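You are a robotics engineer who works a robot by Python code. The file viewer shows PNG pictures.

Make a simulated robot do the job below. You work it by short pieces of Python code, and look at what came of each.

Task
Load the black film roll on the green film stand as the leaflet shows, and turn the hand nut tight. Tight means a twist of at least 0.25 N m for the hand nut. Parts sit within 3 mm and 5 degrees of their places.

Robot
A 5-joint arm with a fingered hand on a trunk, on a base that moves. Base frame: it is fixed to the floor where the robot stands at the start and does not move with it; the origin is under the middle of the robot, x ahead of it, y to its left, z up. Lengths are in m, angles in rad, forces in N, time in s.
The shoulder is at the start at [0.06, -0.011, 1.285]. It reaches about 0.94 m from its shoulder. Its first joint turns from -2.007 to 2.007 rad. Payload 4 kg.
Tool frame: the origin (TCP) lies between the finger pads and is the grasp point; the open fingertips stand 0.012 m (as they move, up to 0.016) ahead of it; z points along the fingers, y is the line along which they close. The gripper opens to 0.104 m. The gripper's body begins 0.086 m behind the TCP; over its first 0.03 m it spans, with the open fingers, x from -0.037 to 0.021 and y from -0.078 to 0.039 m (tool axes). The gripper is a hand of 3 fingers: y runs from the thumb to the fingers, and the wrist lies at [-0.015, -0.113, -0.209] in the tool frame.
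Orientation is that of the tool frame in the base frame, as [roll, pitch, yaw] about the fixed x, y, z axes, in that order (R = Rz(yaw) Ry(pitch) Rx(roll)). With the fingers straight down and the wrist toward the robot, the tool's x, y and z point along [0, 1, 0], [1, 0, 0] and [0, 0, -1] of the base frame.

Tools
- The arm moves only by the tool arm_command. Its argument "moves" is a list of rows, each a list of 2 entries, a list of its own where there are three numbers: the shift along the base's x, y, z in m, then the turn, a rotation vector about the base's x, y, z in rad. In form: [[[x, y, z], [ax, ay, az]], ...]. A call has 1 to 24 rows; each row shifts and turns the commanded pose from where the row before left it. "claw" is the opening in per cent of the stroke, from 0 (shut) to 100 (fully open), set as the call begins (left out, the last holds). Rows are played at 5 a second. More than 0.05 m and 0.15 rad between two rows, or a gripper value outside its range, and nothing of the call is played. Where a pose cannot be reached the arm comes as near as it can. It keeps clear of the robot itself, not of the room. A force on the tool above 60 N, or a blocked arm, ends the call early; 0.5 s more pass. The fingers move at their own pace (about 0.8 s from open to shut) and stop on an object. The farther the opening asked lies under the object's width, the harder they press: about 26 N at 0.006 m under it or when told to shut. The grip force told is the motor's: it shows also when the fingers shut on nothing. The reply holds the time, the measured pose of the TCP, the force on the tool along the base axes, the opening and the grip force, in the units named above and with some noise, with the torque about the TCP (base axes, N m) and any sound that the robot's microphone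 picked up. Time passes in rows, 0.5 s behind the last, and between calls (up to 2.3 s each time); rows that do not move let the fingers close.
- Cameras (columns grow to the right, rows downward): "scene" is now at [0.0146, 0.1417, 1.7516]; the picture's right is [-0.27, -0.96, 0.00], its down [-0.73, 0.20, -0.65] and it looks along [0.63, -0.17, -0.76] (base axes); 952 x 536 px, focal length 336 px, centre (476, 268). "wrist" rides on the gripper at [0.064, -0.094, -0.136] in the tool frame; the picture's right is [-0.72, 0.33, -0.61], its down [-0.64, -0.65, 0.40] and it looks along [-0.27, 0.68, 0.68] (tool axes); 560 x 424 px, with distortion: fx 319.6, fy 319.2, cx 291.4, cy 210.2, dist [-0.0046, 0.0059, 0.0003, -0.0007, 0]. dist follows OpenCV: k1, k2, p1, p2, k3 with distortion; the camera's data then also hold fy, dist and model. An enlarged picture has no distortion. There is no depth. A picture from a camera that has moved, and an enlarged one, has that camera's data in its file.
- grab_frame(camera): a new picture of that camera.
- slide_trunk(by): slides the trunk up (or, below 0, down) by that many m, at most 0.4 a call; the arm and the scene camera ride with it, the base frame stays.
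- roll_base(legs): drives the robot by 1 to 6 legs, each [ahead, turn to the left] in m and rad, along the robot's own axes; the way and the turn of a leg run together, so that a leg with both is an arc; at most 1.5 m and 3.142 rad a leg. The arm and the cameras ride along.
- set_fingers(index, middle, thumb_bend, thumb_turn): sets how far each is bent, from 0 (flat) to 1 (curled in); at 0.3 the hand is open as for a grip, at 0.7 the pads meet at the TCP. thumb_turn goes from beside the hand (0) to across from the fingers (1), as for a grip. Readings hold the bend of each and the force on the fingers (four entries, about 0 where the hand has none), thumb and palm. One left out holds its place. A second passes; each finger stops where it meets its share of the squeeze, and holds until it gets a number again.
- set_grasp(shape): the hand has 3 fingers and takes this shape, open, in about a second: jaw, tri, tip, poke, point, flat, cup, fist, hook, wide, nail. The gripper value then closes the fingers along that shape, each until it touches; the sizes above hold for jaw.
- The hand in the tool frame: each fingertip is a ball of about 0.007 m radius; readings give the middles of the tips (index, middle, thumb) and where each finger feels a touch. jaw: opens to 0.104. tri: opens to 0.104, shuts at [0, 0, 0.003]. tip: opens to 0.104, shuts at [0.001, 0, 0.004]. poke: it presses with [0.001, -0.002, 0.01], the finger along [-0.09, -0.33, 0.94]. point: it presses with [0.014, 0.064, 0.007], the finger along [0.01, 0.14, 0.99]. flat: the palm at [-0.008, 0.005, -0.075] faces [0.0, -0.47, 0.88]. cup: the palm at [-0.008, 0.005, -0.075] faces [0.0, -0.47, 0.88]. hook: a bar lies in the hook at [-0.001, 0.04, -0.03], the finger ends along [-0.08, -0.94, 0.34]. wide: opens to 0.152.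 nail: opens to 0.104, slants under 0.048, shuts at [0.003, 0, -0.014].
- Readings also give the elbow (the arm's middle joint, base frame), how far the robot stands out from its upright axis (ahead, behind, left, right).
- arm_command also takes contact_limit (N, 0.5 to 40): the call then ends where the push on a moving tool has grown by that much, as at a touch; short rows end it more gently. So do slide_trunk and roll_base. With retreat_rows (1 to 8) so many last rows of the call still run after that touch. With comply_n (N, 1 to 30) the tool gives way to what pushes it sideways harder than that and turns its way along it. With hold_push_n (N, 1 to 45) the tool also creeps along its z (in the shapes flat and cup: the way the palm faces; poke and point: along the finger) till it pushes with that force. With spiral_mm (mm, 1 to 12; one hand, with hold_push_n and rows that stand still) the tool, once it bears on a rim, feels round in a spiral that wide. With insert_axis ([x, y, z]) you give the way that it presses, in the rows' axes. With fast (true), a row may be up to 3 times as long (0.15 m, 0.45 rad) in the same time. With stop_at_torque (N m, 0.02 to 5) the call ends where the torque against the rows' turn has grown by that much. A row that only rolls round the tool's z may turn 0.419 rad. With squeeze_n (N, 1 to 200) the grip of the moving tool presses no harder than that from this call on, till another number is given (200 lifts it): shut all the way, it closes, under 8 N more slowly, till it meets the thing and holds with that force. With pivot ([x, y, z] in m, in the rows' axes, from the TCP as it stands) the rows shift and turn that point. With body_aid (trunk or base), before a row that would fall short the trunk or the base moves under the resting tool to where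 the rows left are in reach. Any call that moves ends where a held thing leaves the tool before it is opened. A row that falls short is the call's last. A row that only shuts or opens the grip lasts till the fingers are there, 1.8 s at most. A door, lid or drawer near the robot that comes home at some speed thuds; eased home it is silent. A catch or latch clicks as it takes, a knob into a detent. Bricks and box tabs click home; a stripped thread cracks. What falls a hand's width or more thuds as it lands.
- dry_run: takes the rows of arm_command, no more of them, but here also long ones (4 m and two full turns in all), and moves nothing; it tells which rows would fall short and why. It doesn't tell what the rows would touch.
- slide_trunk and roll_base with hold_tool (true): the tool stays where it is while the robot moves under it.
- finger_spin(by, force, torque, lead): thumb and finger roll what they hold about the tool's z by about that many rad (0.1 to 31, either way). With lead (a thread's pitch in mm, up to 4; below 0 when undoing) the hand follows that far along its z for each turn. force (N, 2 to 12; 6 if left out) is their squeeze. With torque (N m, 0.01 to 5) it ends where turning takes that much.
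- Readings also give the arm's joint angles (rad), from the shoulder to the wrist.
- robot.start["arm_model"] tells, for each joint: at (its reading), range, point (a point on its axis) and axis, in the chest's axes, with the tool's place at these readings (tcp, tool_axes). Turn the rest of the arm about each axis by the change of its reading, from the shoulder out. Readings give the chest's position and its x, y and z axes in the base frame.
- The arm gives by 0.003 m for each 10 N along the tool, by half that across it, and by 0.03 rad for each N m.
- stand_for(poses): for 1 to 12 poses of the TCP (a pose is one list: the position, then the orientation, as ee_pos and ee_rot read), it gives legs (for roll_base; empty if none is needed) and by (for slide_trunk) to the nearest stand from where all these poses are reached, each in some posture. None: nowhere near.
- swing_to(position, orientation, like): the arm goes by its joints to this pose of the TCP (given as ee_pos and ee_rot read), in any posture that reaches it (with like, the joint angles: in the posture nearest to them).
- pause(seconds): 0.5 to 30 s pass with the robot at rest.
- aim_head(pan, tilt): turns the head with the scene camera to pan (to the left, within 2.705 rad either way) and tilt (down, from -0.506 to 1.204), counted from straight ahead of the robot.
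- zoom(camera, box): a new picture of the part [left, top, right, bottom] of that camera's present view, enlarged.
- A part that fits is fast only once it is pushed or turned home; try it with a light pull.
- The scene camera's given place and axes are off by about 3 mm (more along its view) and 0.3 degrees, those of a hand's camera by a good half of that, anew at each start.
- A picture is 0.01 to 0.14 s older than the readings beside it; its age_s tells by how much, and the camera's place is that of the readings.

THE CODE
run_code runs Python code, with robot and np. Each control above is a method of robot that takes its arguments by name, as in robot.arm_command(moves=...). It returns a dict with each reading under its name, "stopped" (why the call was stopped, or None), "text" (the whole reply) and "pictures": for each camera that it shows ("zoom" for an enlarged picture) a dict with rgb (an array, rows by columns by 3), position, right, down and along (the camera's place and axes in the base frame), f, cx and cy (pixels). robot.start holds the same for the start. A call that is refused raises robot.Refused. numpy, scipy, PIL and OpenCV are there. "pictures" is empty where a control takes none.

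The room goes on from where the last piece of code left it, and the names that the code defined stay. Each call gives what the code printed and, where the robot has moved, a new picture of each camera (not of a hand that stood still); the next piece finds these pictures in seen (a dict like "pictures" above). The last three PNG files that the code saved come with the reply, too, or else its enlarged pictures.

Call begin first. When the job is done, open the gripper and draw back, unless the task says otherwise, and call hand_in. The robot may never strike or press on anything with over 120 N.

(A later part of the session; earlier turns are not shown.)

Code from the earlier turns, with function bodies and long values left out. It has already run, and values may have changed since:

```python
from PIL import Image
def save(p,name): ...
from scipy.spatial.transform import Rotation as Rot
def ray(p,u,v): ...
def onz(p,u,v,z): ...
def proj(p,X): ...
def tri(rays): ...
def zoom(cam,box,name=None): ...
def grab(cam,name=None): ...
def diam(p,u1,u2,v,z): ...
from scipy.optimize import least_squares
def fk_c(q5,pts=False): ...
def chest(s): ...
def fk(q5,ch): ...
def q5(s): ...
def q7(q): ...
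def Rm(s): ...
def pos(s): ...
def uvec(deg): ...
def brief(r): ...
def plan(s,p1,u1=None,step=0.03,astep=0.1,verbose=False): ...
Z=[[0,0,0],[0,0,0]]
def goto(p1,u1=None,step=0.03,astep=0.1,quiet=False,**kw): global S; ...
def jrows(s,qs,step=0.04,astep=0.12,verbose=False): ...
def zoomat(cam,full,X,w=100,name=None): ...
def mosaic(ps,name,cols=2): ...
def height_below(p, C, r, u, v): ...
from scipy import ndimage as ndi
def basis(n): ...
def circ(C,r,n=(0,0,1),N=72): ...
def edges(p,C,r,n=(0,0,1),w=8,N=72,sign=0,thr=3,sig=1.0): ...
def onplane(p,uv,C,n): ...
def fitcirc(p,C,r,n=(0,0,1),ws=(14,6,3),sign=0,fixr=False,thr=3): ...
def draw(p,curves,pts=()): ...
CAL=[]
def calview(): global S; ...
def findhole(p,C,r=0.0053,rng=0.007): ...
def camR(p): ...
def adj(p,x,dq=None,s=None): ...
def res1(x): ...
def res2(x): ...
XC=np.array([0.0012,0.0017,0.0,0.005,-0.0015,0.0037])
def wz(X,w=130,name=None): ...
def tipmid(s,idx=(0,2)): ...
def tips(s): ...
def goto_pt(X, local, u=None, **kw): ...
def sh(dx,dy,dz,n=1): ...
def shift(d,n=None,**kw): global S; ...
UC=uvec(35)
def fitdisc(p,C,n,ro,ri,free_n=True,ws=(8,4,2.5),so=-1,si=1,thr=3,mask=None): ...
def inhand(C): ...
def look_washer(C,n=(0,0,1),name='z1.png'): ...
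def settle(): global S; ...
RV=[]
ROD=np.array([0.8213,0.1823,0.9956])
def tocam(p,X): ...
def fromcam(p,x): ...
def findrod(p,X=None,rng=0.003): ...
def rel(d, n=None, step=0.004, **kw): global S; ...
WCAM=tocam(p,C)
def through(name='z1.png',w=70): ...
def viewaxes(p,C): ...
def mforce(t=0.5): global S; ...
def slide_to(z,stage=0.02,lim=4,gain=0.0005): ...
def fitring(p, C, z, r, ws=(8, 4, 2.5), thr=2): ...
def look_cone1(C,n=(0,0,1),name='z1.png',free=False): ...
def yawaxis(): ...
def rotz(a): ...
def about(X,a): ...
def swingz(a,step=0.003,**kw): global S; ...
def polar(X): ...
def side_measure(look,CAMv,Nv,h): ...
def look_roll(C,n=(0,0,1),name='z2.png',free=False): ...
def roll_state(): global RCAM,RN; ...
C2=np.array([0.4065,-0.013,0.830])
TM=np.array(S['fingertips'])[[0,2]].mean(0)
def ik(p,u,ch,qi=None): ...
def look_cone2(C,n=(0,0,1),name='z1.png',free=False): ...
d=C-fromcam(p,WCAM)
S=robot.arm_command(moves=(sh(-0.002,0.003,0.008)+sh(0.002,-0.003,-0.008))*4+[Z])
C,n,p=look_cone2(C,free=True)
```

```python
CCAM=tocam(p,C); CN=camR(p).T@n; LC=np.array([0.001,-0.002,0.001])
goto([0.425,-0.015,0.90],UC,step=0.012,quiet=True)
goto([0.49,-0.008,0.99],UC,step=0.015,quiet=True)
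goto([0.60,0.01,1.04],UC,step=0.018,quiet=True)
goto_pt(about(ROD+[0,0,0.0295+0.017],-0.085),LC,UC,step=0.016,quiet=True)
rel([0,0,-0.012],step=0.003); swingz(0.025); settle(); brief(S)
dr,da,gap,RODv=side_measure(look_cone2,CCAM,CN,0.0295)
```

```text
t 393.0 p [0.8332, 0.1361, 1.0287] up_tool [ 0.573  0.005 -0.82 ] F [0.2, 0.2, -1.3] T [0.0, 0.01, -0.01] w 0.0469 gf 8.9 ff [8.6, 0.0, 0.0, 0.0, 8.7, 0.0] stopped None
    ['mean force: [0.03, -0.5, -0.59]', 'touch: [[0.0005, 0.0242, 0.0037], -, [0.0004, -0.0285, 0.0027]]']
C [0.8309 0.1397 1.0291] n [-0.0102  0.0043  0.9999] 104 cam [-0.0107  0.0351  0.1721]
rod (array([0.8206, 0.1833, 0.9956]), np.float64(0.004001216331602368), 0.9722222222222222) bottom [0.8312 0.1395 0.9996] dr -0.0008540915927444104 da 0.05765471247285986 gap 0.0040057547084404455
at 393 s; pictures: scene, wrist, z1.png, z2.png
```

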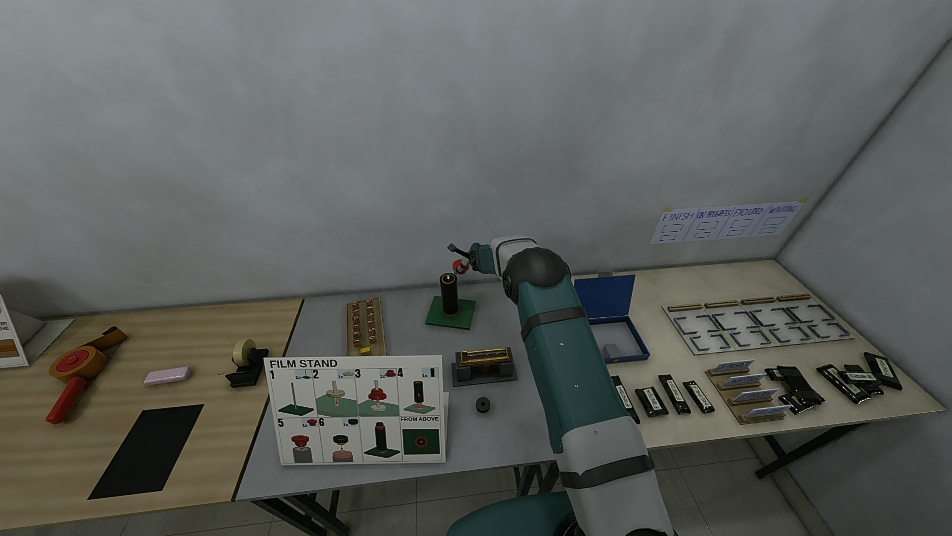

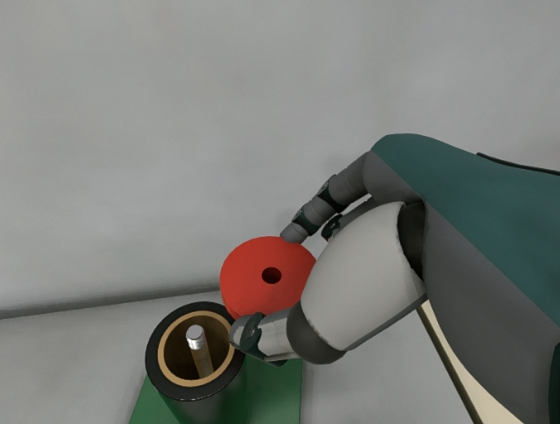

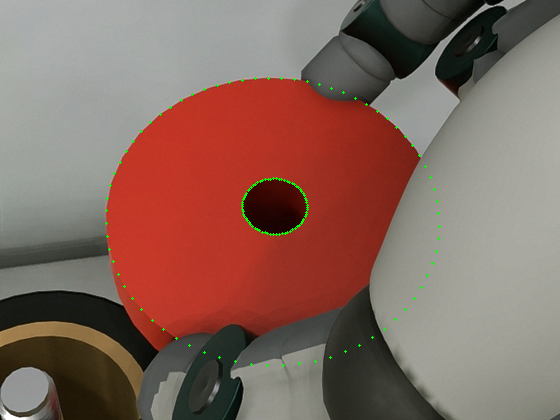

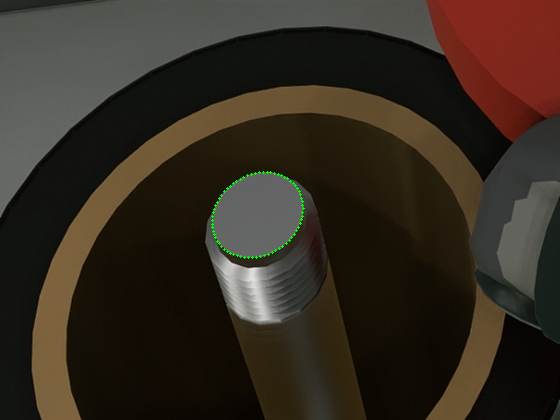

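```python
def ring(C0,name=None):
    p=wz(C0,150)
    r=fitcirc(p,C0,0.0223,ws=(14,8,4),sign=-1,fixr=True)
    C,n,k=fitdisc(p,r[0],[0,0,1],0.0223,0.0191,free_n=False,so=-1,si=1,thr=4,ws=(4,3,2))
    if name: Image.fromarray(draw(p,[circ(C,0.0223),circ(C,0.0191)])).save(name)
    return C,k
RG0,k=ring(np.array([0.8203,0.1833,0.9803])); print(RG0,k); OFF=RODv-RG0; print(OFF)
er=(RODv-yawaxis())*[1,1,0]; er/=np.linalg.norm(er)
rel(er*(dr-0.0004)+[0,0,-0.0015],n=2)
swingz(da,contact_limit=3); settle(); brief(S)
RG1,k=ring(RG0,'z2.png'); f=adj(grab('wrist'),XC); C,n,p=look_cone2(fromcam(f,CCAM),camR(f)@CN,free=True); B=C-0.0295*n
print(RG1,k,'rod - bottom',RG1+OFF-B)
sf=grab('scene'); ps=zoomat('scene',sf,ROD+[0,0,-0.0],110,'z3.png')
```

```text
[0.8194 0.1836 0.9794] 142
[ 0.0011 -0.0003  0.0162]
t 398.3 p [0.8215, 0.1782, 1.0261] up_tool [ 0.572  0.003 -0.82 ] F [0.2, 0.2, -0.2] T [-0.01, 0.04, 0.02] w 0.0467 gf 9.2 ff [9.0, 0.0, 0.1, 0.1, 9.0, 0.0] stopped None
    ['mean force: [0.0, -0.13, -0.51]', 'touch: [[-0.0002, 0.0241, 0.0036], -, [0.0015, -0.0289, 0.0036]]']
C [0.8218 0.1818 1.0275] n [-0.0038 -0.0032  1.    ] 106 cam [-0.0107  0.0348  0.172 ]
[0.817  0.1842 0.9868] 6 rod - bottom [-0.0037  0.0021  0.005 ]
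at 398 s; pictures: scene, wrist, z2.png, z1.png, z3.png
```

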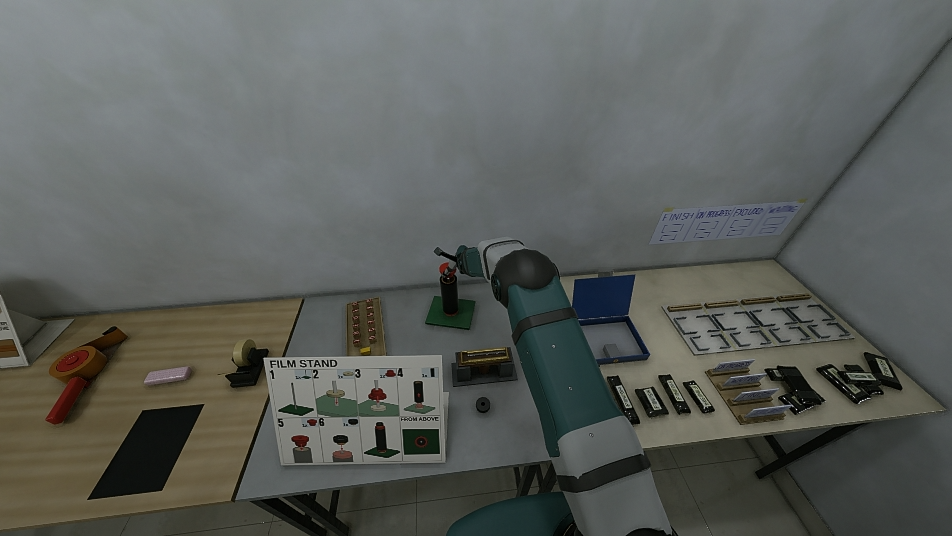

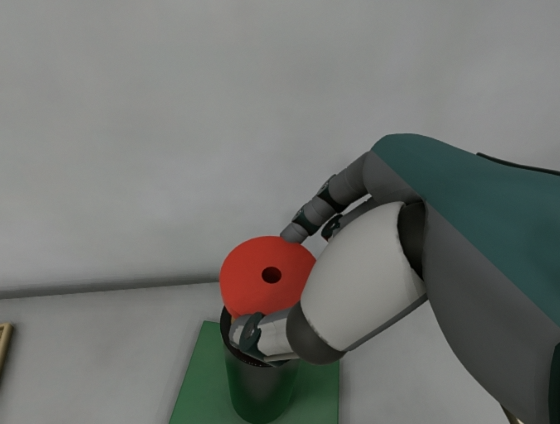

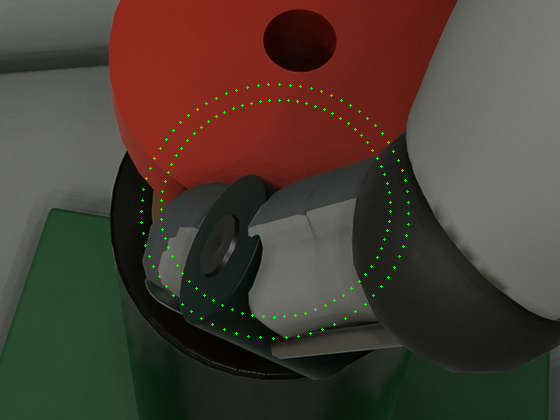

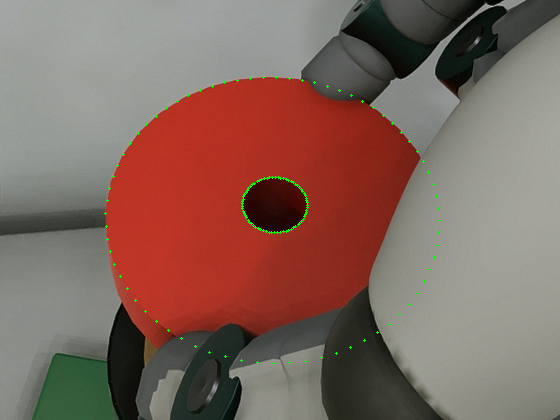

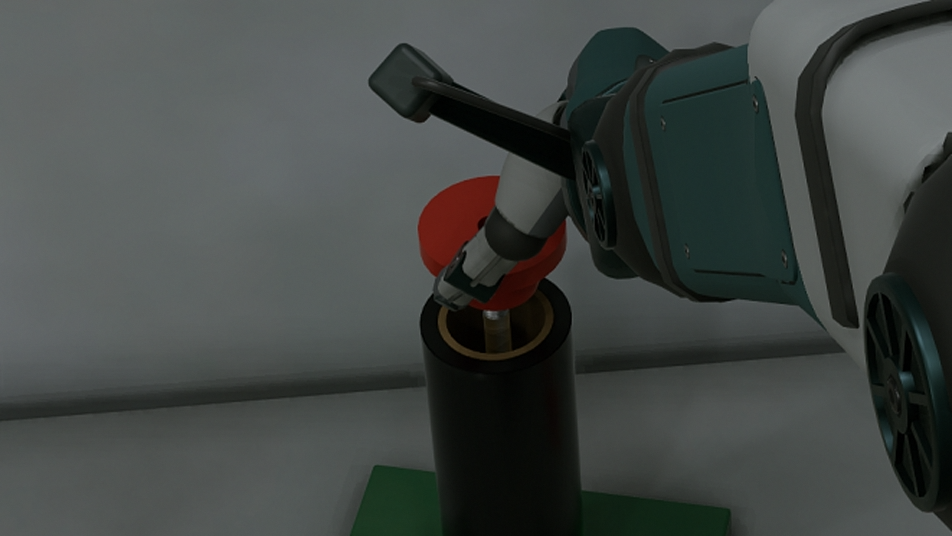

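```python
rel([-0.001,0.0012,0],n=2); settle()
f=adj(grab('wrist'),XC); C,n,p=look_cone2(fromcam(f,CCAM),camR(f)@CN,free=True); print(C-0.0295*n,RODv)
z0=pos(S)[2]
rel([0,0,-0.012],n=16,contact_limit=2.5); brief(S); print(z0-pos(S)[2]); print(mforce(),S['torque'])
f=adj(grab('wrist'),XC); C,n,p=look_cone2(fromcam(f,CCAM),camR(f)@CN,free=True); print(C-0.0295*n,camR(p).T@n,CN)
sf=grab('scene'); ps=zoomat('scene',sf,ROD+[0,0,-0.0],110,'z3.png')
```

```text
C [0.8206 0.1835 1.0279] n [-0.0019 -0.0046  1.    ] 105 cam [-0.0107  0.0348  0.172 ]
[0.8206 0.1837 0.9984] [0.8206 0.1833 0.9956]
t 403.1 p [0.8211, 0.1783, 1.0156] up_tool [ 0.571  0.001 -0.821] F [0.9, -0.3, 1.2] T [0.01, 0.01, -0.01] w 0.0467 gf 9.6 ff [8.6, 0.0, 0.0, 0.0, 8.6, 0.1] stopped None
    ['touch: [[0.0006, 0.0239, 0.0037], -, [-0.0001, -0.029, 0.0024]]', "joints allow a turn about the tool's z of: [0.0, 0.0]"]
0.012199999999999989
[-0.08 -0.11 -0.16] [-0.01, -0.02, 0.02]
C [0.8196 0.1828 1.0158] n [-0.0075  0.0034  1.    ] 104 cam [-0.0107  0.0351  0.1723]
[0.8198 0.1827 0.9863] [ 0.0852 -0.697  -0.712 ] [ 0.0885 -0.695  -0.7135]
at 404 s; pictures: scene, wrist, z1.png, z3.png
```

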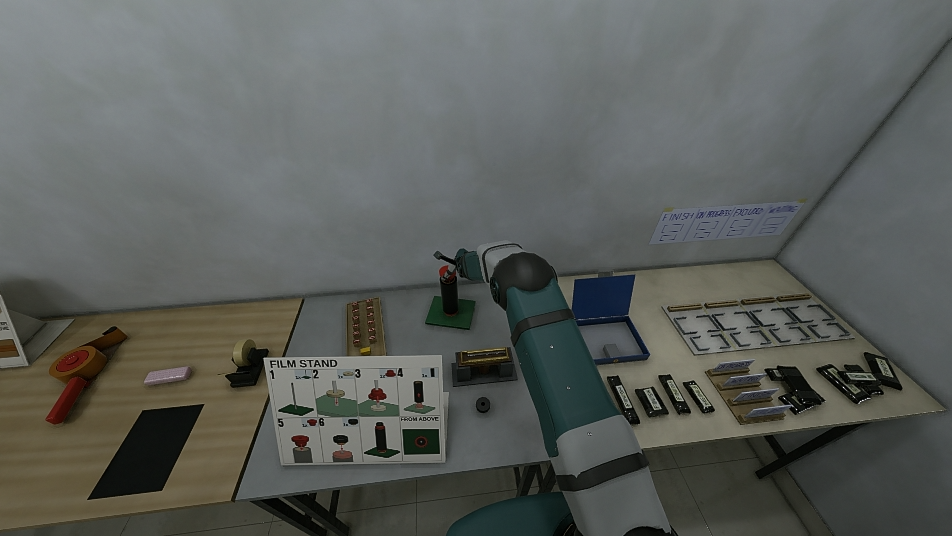

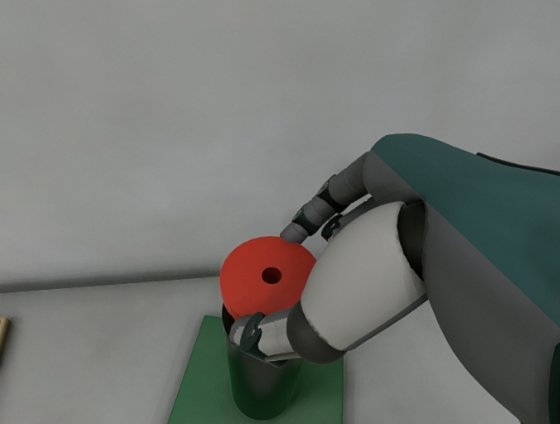

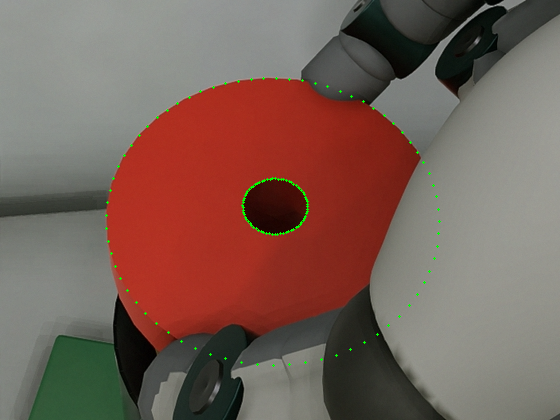

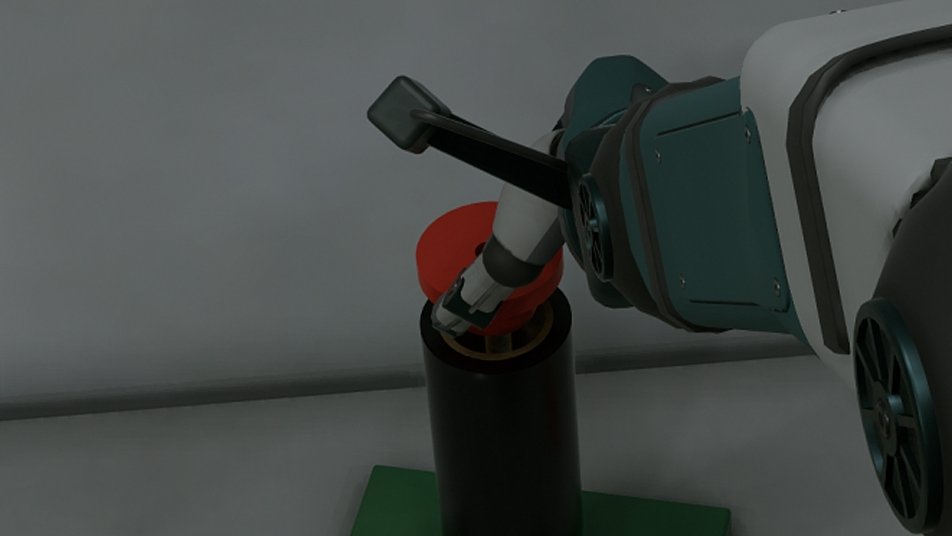

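```python
rel([0,0,-0.016],n=10,contact_limit=3); brief(S); F=mforce(); print(F)
if not S['stopped']:
    rel([F[0]*0.0004,F[1]*0.0004,-0.013],n=16,contact_limit=3); brief(S); print(mforce())
f=adj(grab('wrist'),XC); C,n,p=look_cone2(fromcam(f,CCAM),camR(f)@CN,free=True)
sf=grab('scene'); ps=zoomat('scene',sf,ROD+[0,0,-0.0],110,'z3.png')
```

```text
t 406.0 p [0.8218, 0.1791, 0.9976] up_tool [ 0.574  0.    -0.819] F [0.1, 0.9, 0.3] T [0.03, 0.01, 0.04] w 0.0465 gf 8.5 ff [8.6, 0.0, 0.0, 0.1, 8.8, 0.0] stopped None
    ['touch: [[0.0006, 0.0237, 0.0043], -, [-0.0003, -0.029, 0.0031]]', "joints allow a turn about the tool's z of: [0.0, 0.0]"]
[-0.15  0.32 -0.77]
t 409.9 p [0.8204, 0.1803, 0.9897] up_tool [ 0.571  0.    -0.821] F [0.2, -0.3, 1.0] T [0.03, -0.01, 0.0] w 0.0465 gf 8.7 ff [9.2, 0.1, 0.0, 0.0, 8.7, 0.0] stopped stopped in row 14: the force on the tool changed by as much as was asked; the commanded pose now lies on the row's line, as far along as the tool got
    ['touch: [[0.0, 0.0245, 0.0041], -, [-0.0004, -0.0292, 0.0027]]', "joints allow a turn about the tool's z of: [0.0, 0.0]", "stopped in row 14: the force on the tool changed by as much as was asked; the commanded pose now lies on the row's line, as far along as the tool got"]
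[ 0.39 -0.88  1.29]
Traceback (most recent call last):
  File "code70", line 4, in <module>
    f=adj(grab('wrist'),XC); C,n,p=look_cone2(fromcam(f,CCAM),camR(f)@CN,free=True)
                                   ~~~~~~~~~~^^^^^^^^^^^^^^^^^^^^^^^^^^^^^^^^^^^^^^
  File "code64", line 6, in look_cone2
    C,n,k=fitdisc(p,r[0],n,0.0274,0.00535,free_n=free,so=0,thr=2,ws=(5,3,2))
                    ~^^^
TypeError: 'NoneType' object is not subscriptable
at 410 s; pictures: scene, wrist, 656_zoom.png
```

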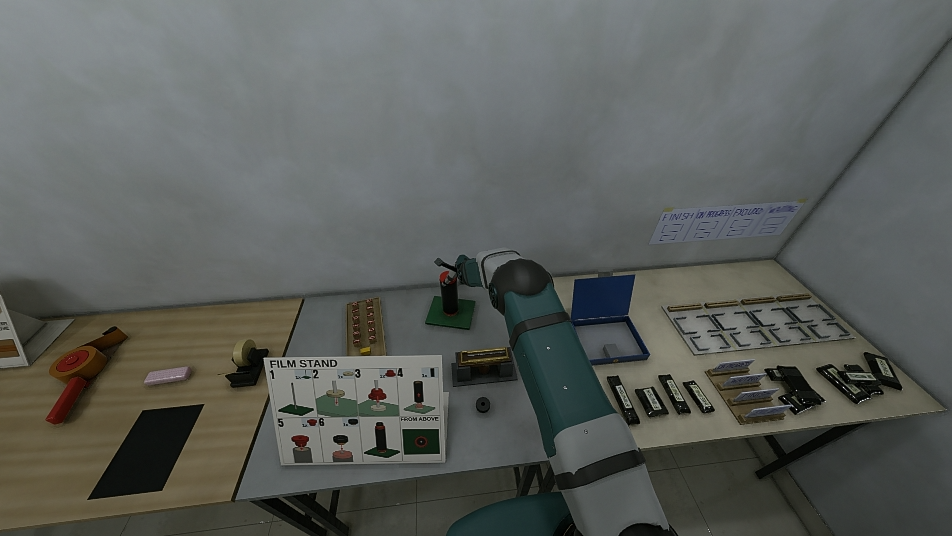

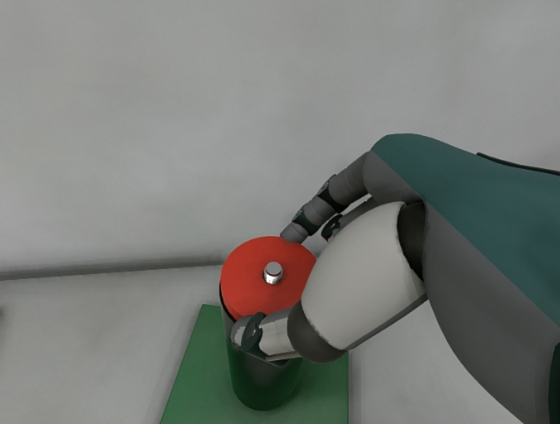

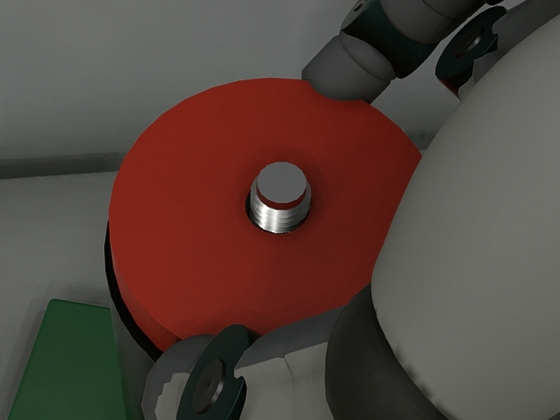

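```python
S=robot.arm_command(moves=[Z]*3,claw=74); brief(S)
zt=Rm(S)[:,2]
rel([0,0,0.012],step=0.004,contact_limit=4)
rel(-zt*0.05,step=0.008,contact_limit=4)
goto([0.70,0.11,1.0],uvec(50),step=0.02); settle()
p=wz(ROD+[0,0,-0.01],110,'z1.png'); r=findrod(p); print(r[:3])
print(fitring(p,r[0],0.9893,0.0274), fitring(p,r[0],0.9803,0.0274,ws=(4,3)))
sf=grab('scene'); PS_ROD2=zoomat('scene',sf,ROD+[0,0,-0.0],110,'z3.png')
```

```text
t 412.1 p [0.8205, 0.1804, 0.9893] up_tool [ 0.571  0.    -0.821] F [0.4, -1.0, -1.1] T [0.01, -0.01, -0.05] w 0.0807 gf 0.2 ff [0.1, 0.1, 0.1, 0.0, 0.0, 0.0] stopped None
    ['mean force: [-0.01, -0.04, 0.42]', "joints allow a turn about the tool's z of: [0.0, 0.0]"]
t 417.5 p [0.6994, 0.1107, 1.0001] up_tool [ 0.768 -0.003 -0.641] F [-0.3, 0.2, -0.3] T [0.01, 0.0, 0.0] w 0.0807 gf 0.0 ff [0.0, 0.1, 0.0, 0.1, 0.1, 0.1] stopped None
    ["joints allow a turn about the tool's z of: [0.0, 0.0]"]
(array([0.8228, 0.1832, 0.9956]), np.float64(0.004048566736035556), 1.0)
(np.float64(0.9887691626519732), np.float64(0.02817292319870846), 66) (np.float64(0.9793450957361574), np.float64(0.02742817262122273), 33)
at 418 s; pictures: scene, wrist, z1.png, z3.png
```

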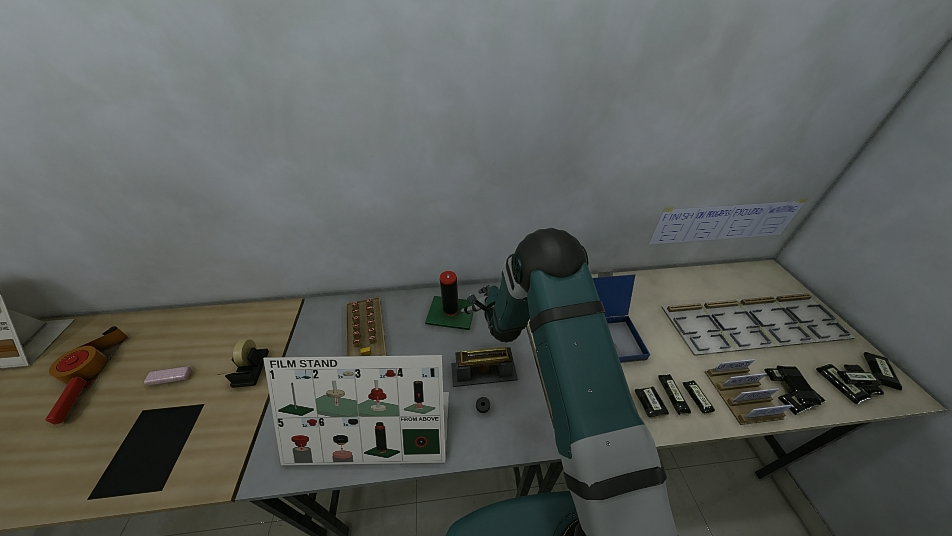

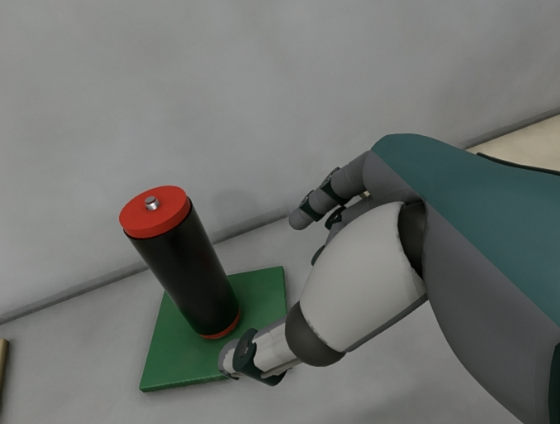

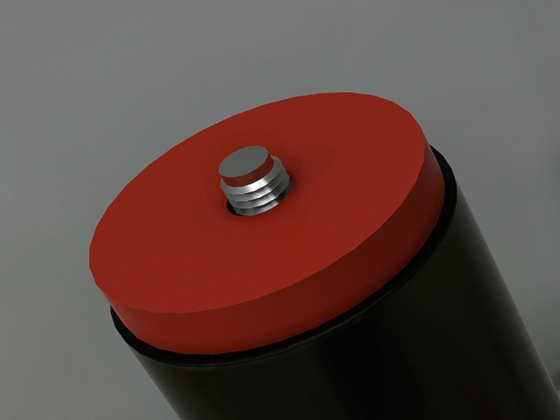

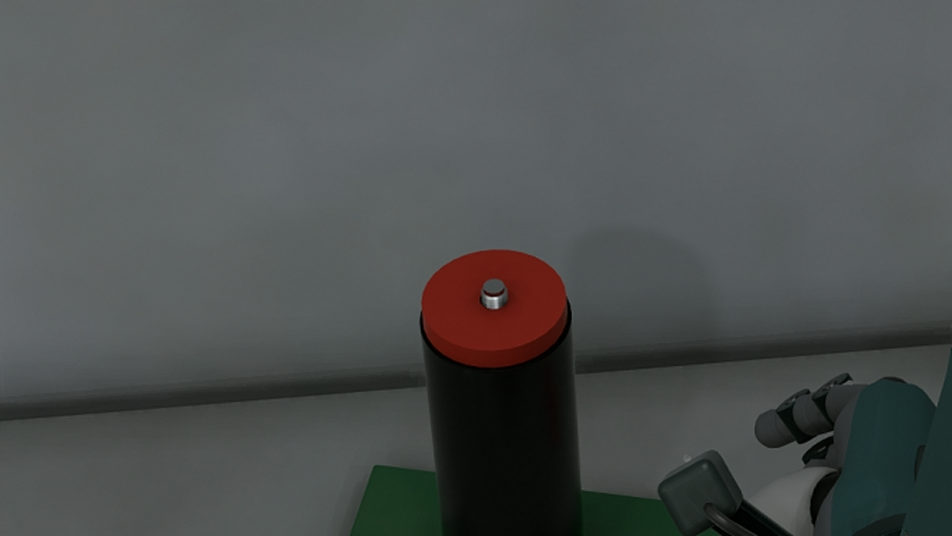

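```python
U0=uvec(0)
S=robot.arm_command(moves=[Z]*2,claw=56); TM=np.array(S['fingertips'])[[0,2]].mean(0); print(S['fingertips'])
goto([0.62,0.07,1.02],U0,step=0.02,quiet=True)
goto([0.47,0.07,0.97],U0,step=0.02,quiet=True)
Nc=np.array([0.4635,0.101,0.8227])
goto_pt(Nc+[-0.003,0,0.05],TM,U0,step=0.012); settle()
def look_nut(C,n=(0,0,1),name='z1.png'):
    p=wz(C-[0,0,0.005],130); 
    r=findhole(p,C,rng=0.005)
    im=dict(p,rgb=np.clip(p['rgb']*2.2,0,255).astype(np.uint8))
    if r is None: save(im,name); print('no hole'); return None,p
    Image.fromarray(draw(im,[circ(r[0],r[1]),circ(r[0],0.0207)])).save(name)
    print('C',r[:3],'cam',tocam(p,r[0])); return r[0],p
C,p=look_nut(Nc); print(tipmid(S))
sf=grab('scene'); zoomat('scene',sf,Nc+[0,0,0.08],260,'z2.png')
```

```text
[[0.0003, 0.0359, 0.0041], [-0.0097, -0.0031, -0.047], [-0.0005, -0.0358, 0.0022]]
t 426.9 p [0.4609, 0.1017, 0.8752] up_tool [ 0.001  0.001 -1.   ] F [-0.1, -0.2, 0.3] T [0.01, 0.02, 0.0] w 0.0583 gf 0.1 ff [0.0, 0.0, 0.1, 0.0, 0.1, 0.0] stopped None
    ["joints allow a turn about the tool's z of: [0.0, 0.0]"]
C (array([0.4623, 0.1   , 0.8227]), np.float64(0.005833873612136886), 0.9027777777777778) cam [-0.0396  0.0541  0.2108]
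[0.4601 0.1017 0.8721]
at 427 s; pictures: scene, wrist, z1.png, z2.png
```

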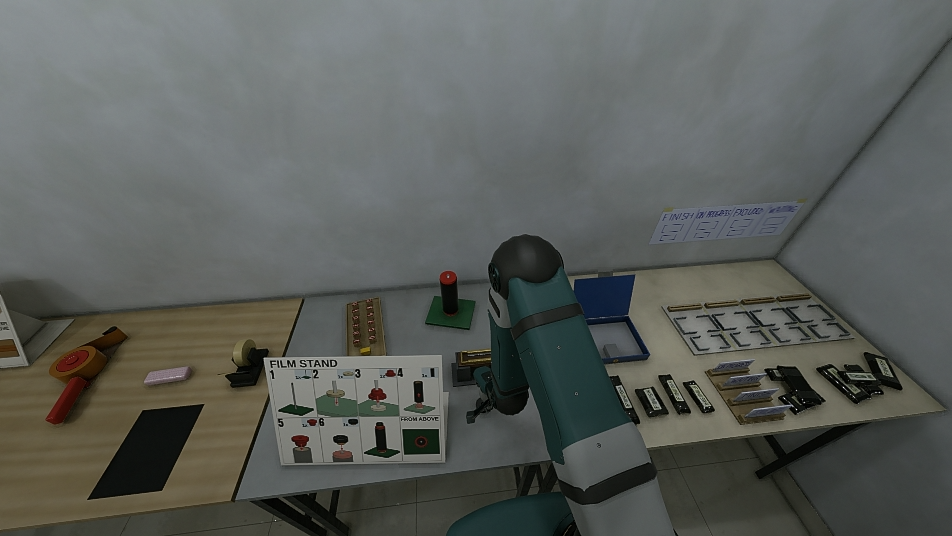

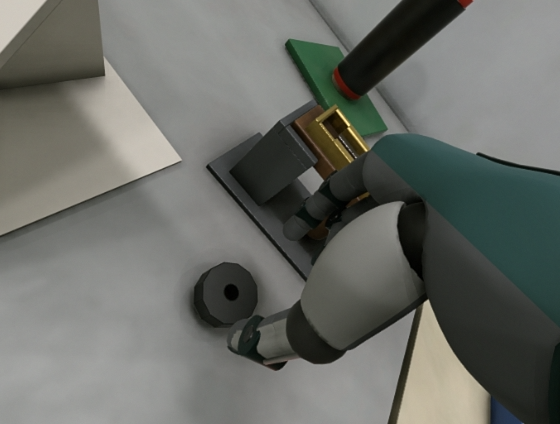

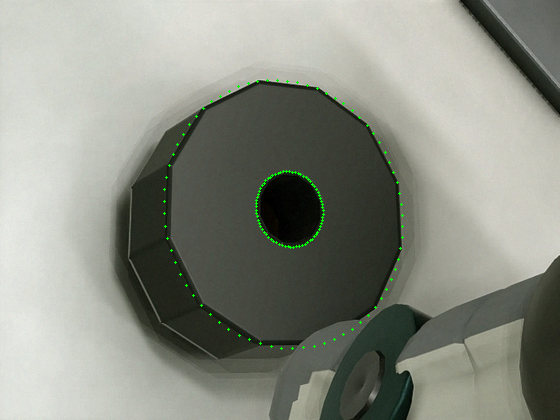

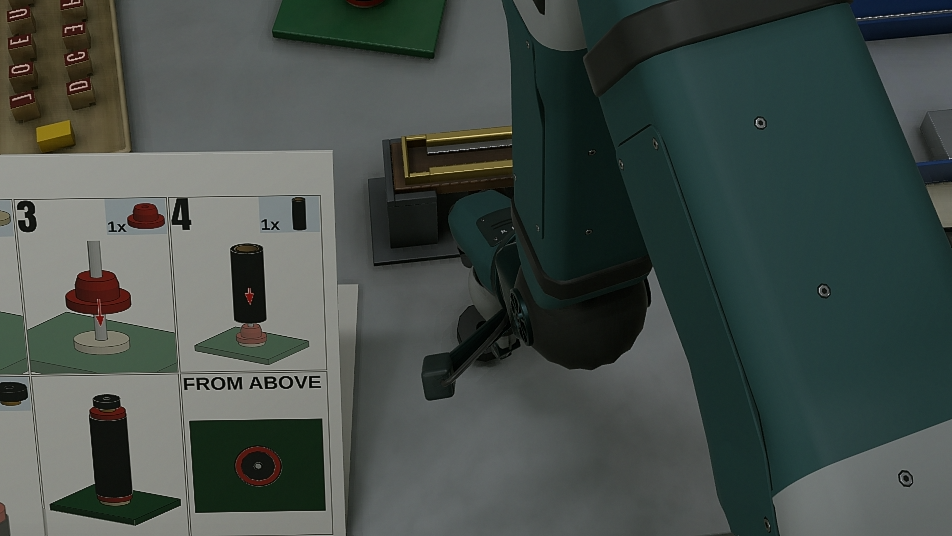

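```python
smp=[(c['S'],adj(c['f'],XC)) for c in CAL]+[(v[0],v[1]) for v in RV]
CT=np.mean([Rm(s).T@(f['position']-pos(s)) for s,f in smp],0); CR=Rot.from_matrix([Rm(s).T@camR(f) for s,f in smp]).mean().as_matrix()
print(CT,np.std([Rm(s).T@(f['position']-pos(s)) for s,f in smp],0)); c2t=lambda x:CT+CR@x
print('washer',c2t(WCAM),'cone2',c2t(CCAM))
def gon(C,n,ph,R=0.0207,m=6,dz=0):
    a,b,n=basis(n); t=ph+np.arange(13)*np.pi/6; V=C+dz*n+R*(np.outer(np.cos(t),a)+np.outer(np.sin(t),b))
    s=(np.arange(m)+0.5)/m*0.7+0.15
    X=np.array([V[i]*(1-k)+V[i+1]*k for i in range(12) for k in s]); T=np.repeat(V[1:]-V[:-1],m,0)
    return X,T,V
def fitnut(p,C,n=(0,0,1),ph=None,free=False,R=0.0207,ws=(7,4,3,2),name='z1.png',fitR=False):
    C=np.array(C,float);n=np.array(n,float); H=0.014
    g=ndi.gaussian_filter(np.log(p['rgb'].astype(float).sum(2)+25),1.0); o=np.array(p['position'])
    def sil(C,n,ph,R):
        # silhouette points: top edges that face away, bottom edges that face the camera
        Xt,T,_=gon(C,n,ph,R); Xb,_,_=gon(C,n,ph,R,dz=-H); out=np.cross(T,basis(n)[2]); front=((o-Xt)*out).sum(1)>0
        return np.where(front[:,None],Xb,Xt),T,out,front
    def search(C,n,ph,R,w):
        X,T,out,front=sil(C,n,ph,R); uv=proj(p,X); tg=proj(p,X+T*0.01)-uv; nm=np.c_[tg[:,1],-tg[:,0]]; nm/=np.linalg.norm(nm,axis=1)[:,None]
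        nm*=np.sign(((proj(p,X+out*0.01)-uv)*nm).sum(1))[:,None]
        s=np.arange(-w,w+.01,0.25); q=uv[:,None,:]+s[None,:,None]*nm[:,None,:]
        v=ndi.map_coordinates(g,[q[...,1],q[...,0]],order=1,mode='nearest'); d=v[:,4:]-v[:,:-4]; i=d.argmax(1); st=d.max(1)
        ok=(st>0.06)&(i>0)&(i<d.shape[1]-1)
        return q[np.arange(len(i)),i+2],nm,ok,front,st
    if ph is None:
        sc=[(np.minimum(search(C,n,a,R,1.5)[4],0.2).sum(),a) for a in np.radians(np.arange(0,30,1.5))]; ph=max(sc)[1]
    for w in ws:
        E,nm,ok,front,_=search(C,n,ph,R,w); a,b,n=basis(n)
        Eh=edges(p,C,0.0055,n,w=5,sign=1,N=36,thr=1.0)
        def f(t):
            c=C+t[:3]; m=n+(a*t[3]+b*t[4])*10*free; m/=np.linalg.norm(m); RR=R+t[6]*fitR
            if fitR: c=C+t[:3]*[1,1,0]
            Xt,_,_=gon(c,m,ph+t[5]*10,RR); X=np.where(front[:,None],Xt-H*m,Xt)
            r=((proj(p,X)-E)*nm).sum(1)[ok]
            if len(Eh)>10:
                Y=onplane(p,Eh,c,m); r=np.r_[r,0.5*(np.linalg.norm(Y-c,axis=1)-0.0055-t[7])*p['f']/0.18]
            return r
        s=least_squares(f,np.zeros(8),loss='cauchy',f_scale=0.6,x_scale=1e-3)
        C=C+s.x[:3]*([1,1,0] if fitR else 1); n=n+(a*s.x[3]+b*s.x[4])*10*free; n/=np.linalg.norm(n); ph+=s.x[5]*10; R+=s.x[6]*fitR
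    if name:
        im=dict(p,rgb=np.clip(p['rgb']*2.0,0,255).astype(np.uint8)); save({'rgb':draw(im,[gon(C,n,ph,R,3)[0],gon(C,n,ph,R,3,dz=-H)[0],circ(C,0.0055,n,24)])},name)
    return C,n,ph,R,int((np.abs(s.fun)<1).sum())
r=fitnut(p,C,fitR=True); print(r); NR=r[3]
d=r[0]-[0,0,0.007]-(p['position']+camR(p)@CR.T@(np.array([0,-0.001,0.0037])-CT)); print(d)
rel([d[0],d[1],d[2]+0.012],step=0.004,contact_limit=3); settle(); brief(S)
p=wz(Nc-[0,0,0.005],130); r=fitnut(p,findhole(p,r[0],rng=0.004)[0],R=NR,name='z2.png'); print(r,c2t(tocam(p,r[0])))
```

```text
[ 0.0622 -0.0951 -0.1364] [0.0007 0.0008 0.0012]
washer [ 0.0023 -0.0024  0.001 ] cone2 [ 0.002  -0.0035  0.001 ]
(array([0.4625, 0.1   , 0.8227]), array([0., 0., 1.]), np.float64(-0.001421291264037802), np.float64(0.020770602220801352), 90)
[ 0.0026  0.0009 -0.0561]
t 430.7 p [0.4618, 0.1032, 0.8312] up_tool [ 0.002  0.002 -1.   ] F [0.0, 0.2, -0.6] T [-0.02, -0.02, 0.0] w 0.0583 gf 0.0 ff [0.0, 0.1, 0.1, 0.0, 0.0, 0.0] stopped None
    ['mean force: [-0.04, -0.67, 0.05]']
(array([0.4627, 0.1005, 0.823 ]), array([0., 0., 1.]), np.float64(-0.004698460657073501), np.float64(0.020770602220801352), 85) [-0.0019 -0.0001  0.0088]
at 431 s; pictures: scene, wrist, z1.png, z2.png
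```

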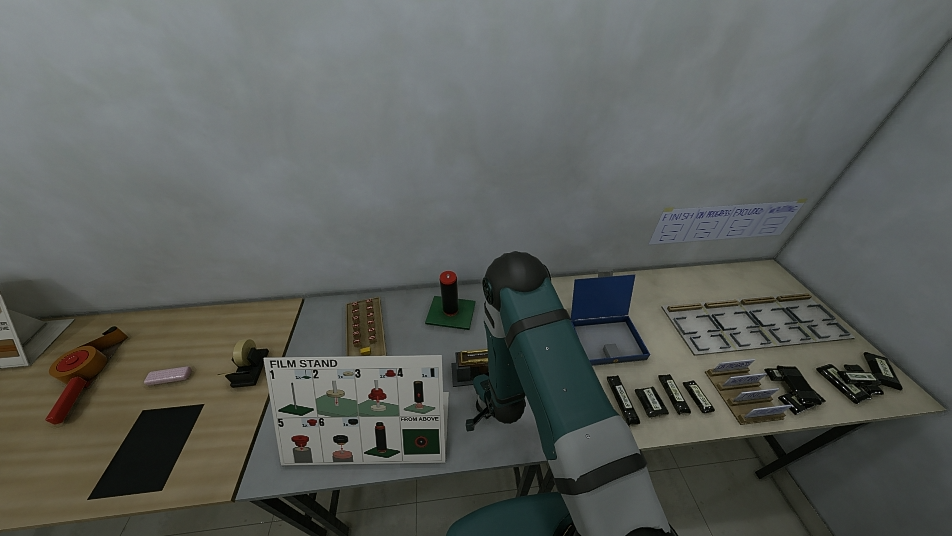

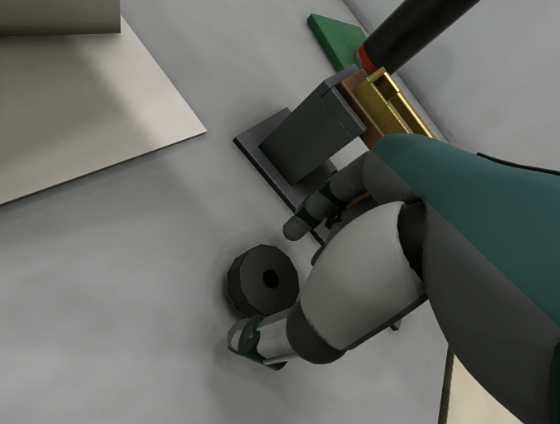

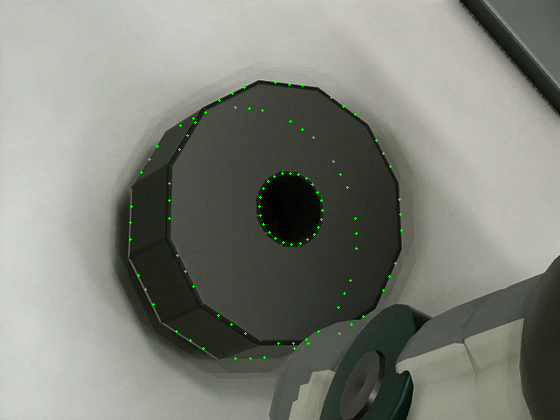

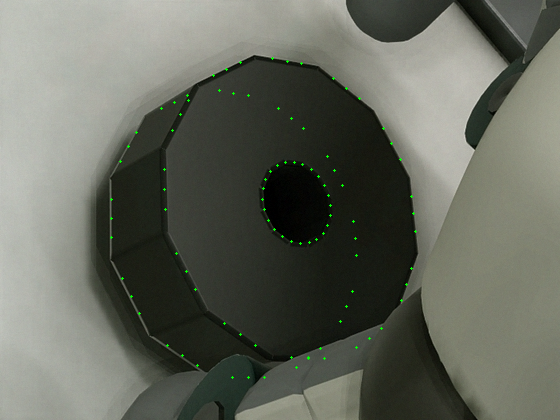

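```python
def nut_look(C,n=(0,0,1),ph=None,free=False,name='z1.png'):
    p=wz(C-[0,0,0.005],130); h=findhole(p,C,rng=0.003); C=h[0] if h else C
    r=fitnut(p,C,n,ph,free,R=NR,name=name); t=c2t(tocam(p,r[0]))
    print('C',r[0],'n',r[1],'ph',round(np.degrees(r[2]),1),r[4],'tool',t,'n tool',CR@camR(p).T@r[1]); return r[0],r[1],r[2],t,p
NT=np.array([0,-0.001,-0.0033])
t=c2t(tocam(p,r[0])); d=Rm(S)@(t-NT); rel(d,step=0.002,contact_limit=3); settle()
C,n,ph,t,p=nut_look(r[0],ph=r[2]); d=Rm(S)@(t-NT); print(d)
if np.linalg.norm(d)>0.001: rel(d,n=2,contact_limit=3); settle(); C,n,ph,t,p=nut_look(C,ph=ph)
S=robot.arm_command(moves=[Z]*4,claw=0,squeeze_n=6); brief(S); print(S['fingertips'])
S=robot.arm_command(moves=[Z]*3,squeeze_n=8); brief(S)
C,n,ph,t,p=nut_look(C,ph=ph,free=True)
rel([0,0,0.008],step=0.002); settle(); brief(S)
C,n,ph,t,p=nut_look(C+[0,0,0.008],ph=ph,free=True)
```

```text
C [0.4635 0.0995 0.8221] n [0. 0. 1.] ph -0.2 74 tool [-0.0009 -0.0025 -0.002 ] n tool [ 0.0009  0.     -1.    ]
[-0.0013 -0.0012 -0.0013]
C [0.4629 0.1002 0.8222] n [0. 0. 1.] ph -0.2 75 tool [ 0.0006 -0.001  -0.0038] n tool [ 0.0004  0.0008 -0.9999]
t 436.4 p [0.4641, 0.1003, 0.8178] up_tool [ 0.002  0.001 -1.   ] F [0.3, 0.0, -0.3] T [-0.01, 0.03, -0.02] w 0.0352 gf 6.3 ff [6.1, 0.1, 0.0, 0.1, 6.2, 0.1] stopped None
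    ['mean force: [0.02, 0.03, 0.02]', 'touch: [[-0.0004, 0.0193, 0.004], -, [-0.0002, -0.0222, 0.0028]]', "joints allow a turn about the tool's z of: [0.0, 0.0]"]
[[-0.0005, 0.0238, 0.0042], [-0.0092, -0.0034, -0.0541], [0.0, -0.0269, 0.0032]]
t 437.1 p [0.4641, 0.1003, 0.8178] up_tool [ 0.002  0.001 -1.   ] F [-0.3, -1.2, 0.5] T [-0.03, 0.01, -0.03] w 0.0341 gf 7.6 ff [7.6, 0.0, 0.0, 0.0, 7.6, 0.1] stopped None
    ['mean force: [0.26, 0.03, -0.11]', 'touch: [[-0.0001, 0.0185, 0.0041], -, [0.0003, -0.0214, 0.0034]]', "joints allow a turn about the tool's z of: [0.0, 0.0]"]
C [0.4614 0.0999 0.8234] n [0.0287 0.0024 0.9996] ph -0.8 73 tool [ 0.0008 -0.0024 -0.0052] n tool [-0.0039  0.0291 -0.9995]
t 438.7 p [0.4638, 0.0998, 0.8267] up_tool [ 0.002  0.001 -1.   ] F [0.0, 0.3, 0.3] T [-0.01, 0.04, 0.01] w 0.0341 gf 8.2 ff [7.7, 0.0, 0.1, 0.0, 7.6, 0.0] stopped None
    ['mean force: [-0.2, 0.17, -0.69]', 'touch: [[-0.0002, 0.0185, 0.0035], -, [-0.0005, -0.0209, 0.0031]]']
C [0.4604 0.1001 0.831 ] n [0.0298 0.0027 0.9996] ph -0.4 69 tool [ 0.0008 -0.0024 -0.0051] n tool [-0.0047  0.0285 -0.9996]
at 439 s; pictures: scene, wrist, z1.png
```

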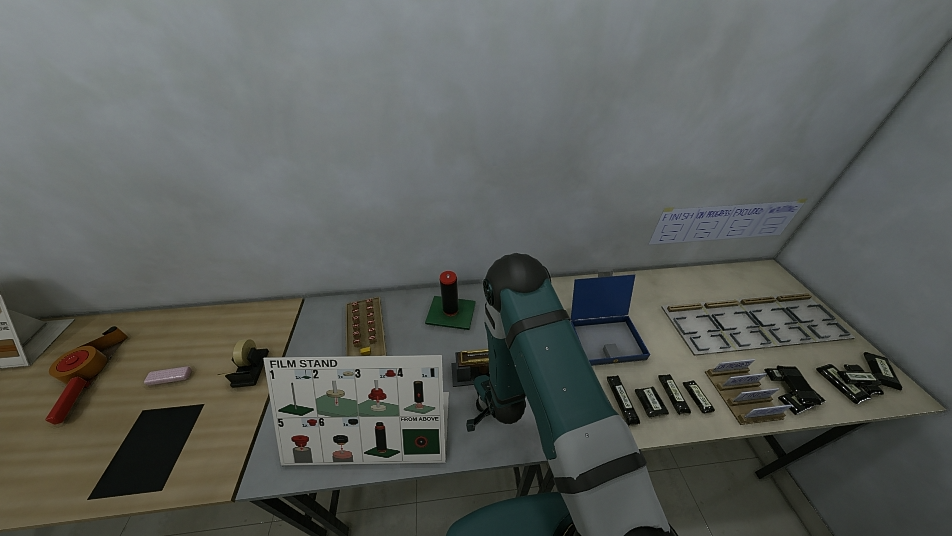

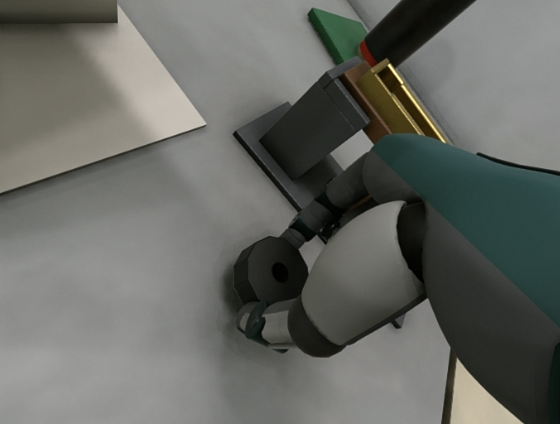

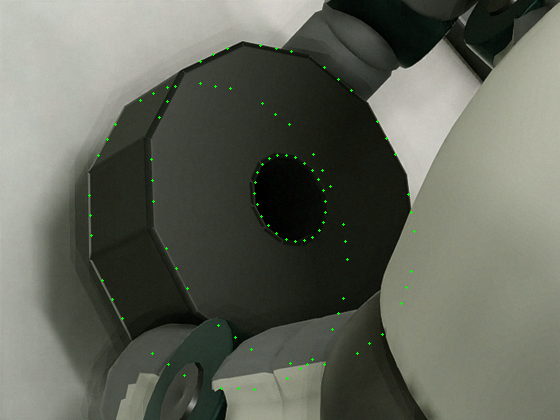

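```python
NCAMC=tocam(p,C); NN=camR(p).T@n; LN=t.copy(); UN=np.array([-0.002,0.02,-1.0])
goto([0.46,0.09,0.93],U0,step=0.012,quiet=True)
goto([0.52,0.08,1.01],U0,step=0.015,quiet=True)
goto_pt(about(ROD+[0,0,0.022+0.018],-0.085),LN,UN,step=0.016,quiet=True)
rel([0,0,-0.013],step=0.003); swingz(0.028); settle(); brief(S)
def look_nut2(C,n,free=True,name='z1.png'):
    C,n,ph,t,p=nut_look(C,n,None,free,name); return C,n,p
dr,da,gap,RODv=side_measure(look_nut2,NCAMC,NN,0.022)
```

```text
t 451.3 p [0.8334, 0.1372, 1.0171] up_tool [ 0.002  0.021 -1.   ] F [0.7, -0.1, 0.1] T [0.03, 0.0, -0.01] w 0.034 gf 8.3 ff [8.0, 0.1, 0.0, 0.0, 7.9, 0.0] stopped None
    ['mean force: [-0.45, -0.31, -0.33]', 'touch: [[-0.0015, 0.0196, 0.0049], -, [0.0006, -0.0213, 0.0032]]']
C [0.8303 0.1348 1.0236] n [0.005  0.0031 1.    ] ph 25.6 71 tool [ 0.0004 -0.0029 -0.0055] n tool [ 0.0017  0.0276 -0.9996]
rod (array([0.8205, 0.1807, 0.9956]), np.float64(0.004028418744275101), 1.0) bottom [0.8302 0.1347 1.0016] dr 0.00038907586964254115 da 0.06019506355614923 gap 0.006047433177303274
at 451 s; pictures: scene, wrist, z1.png, z2.png
```

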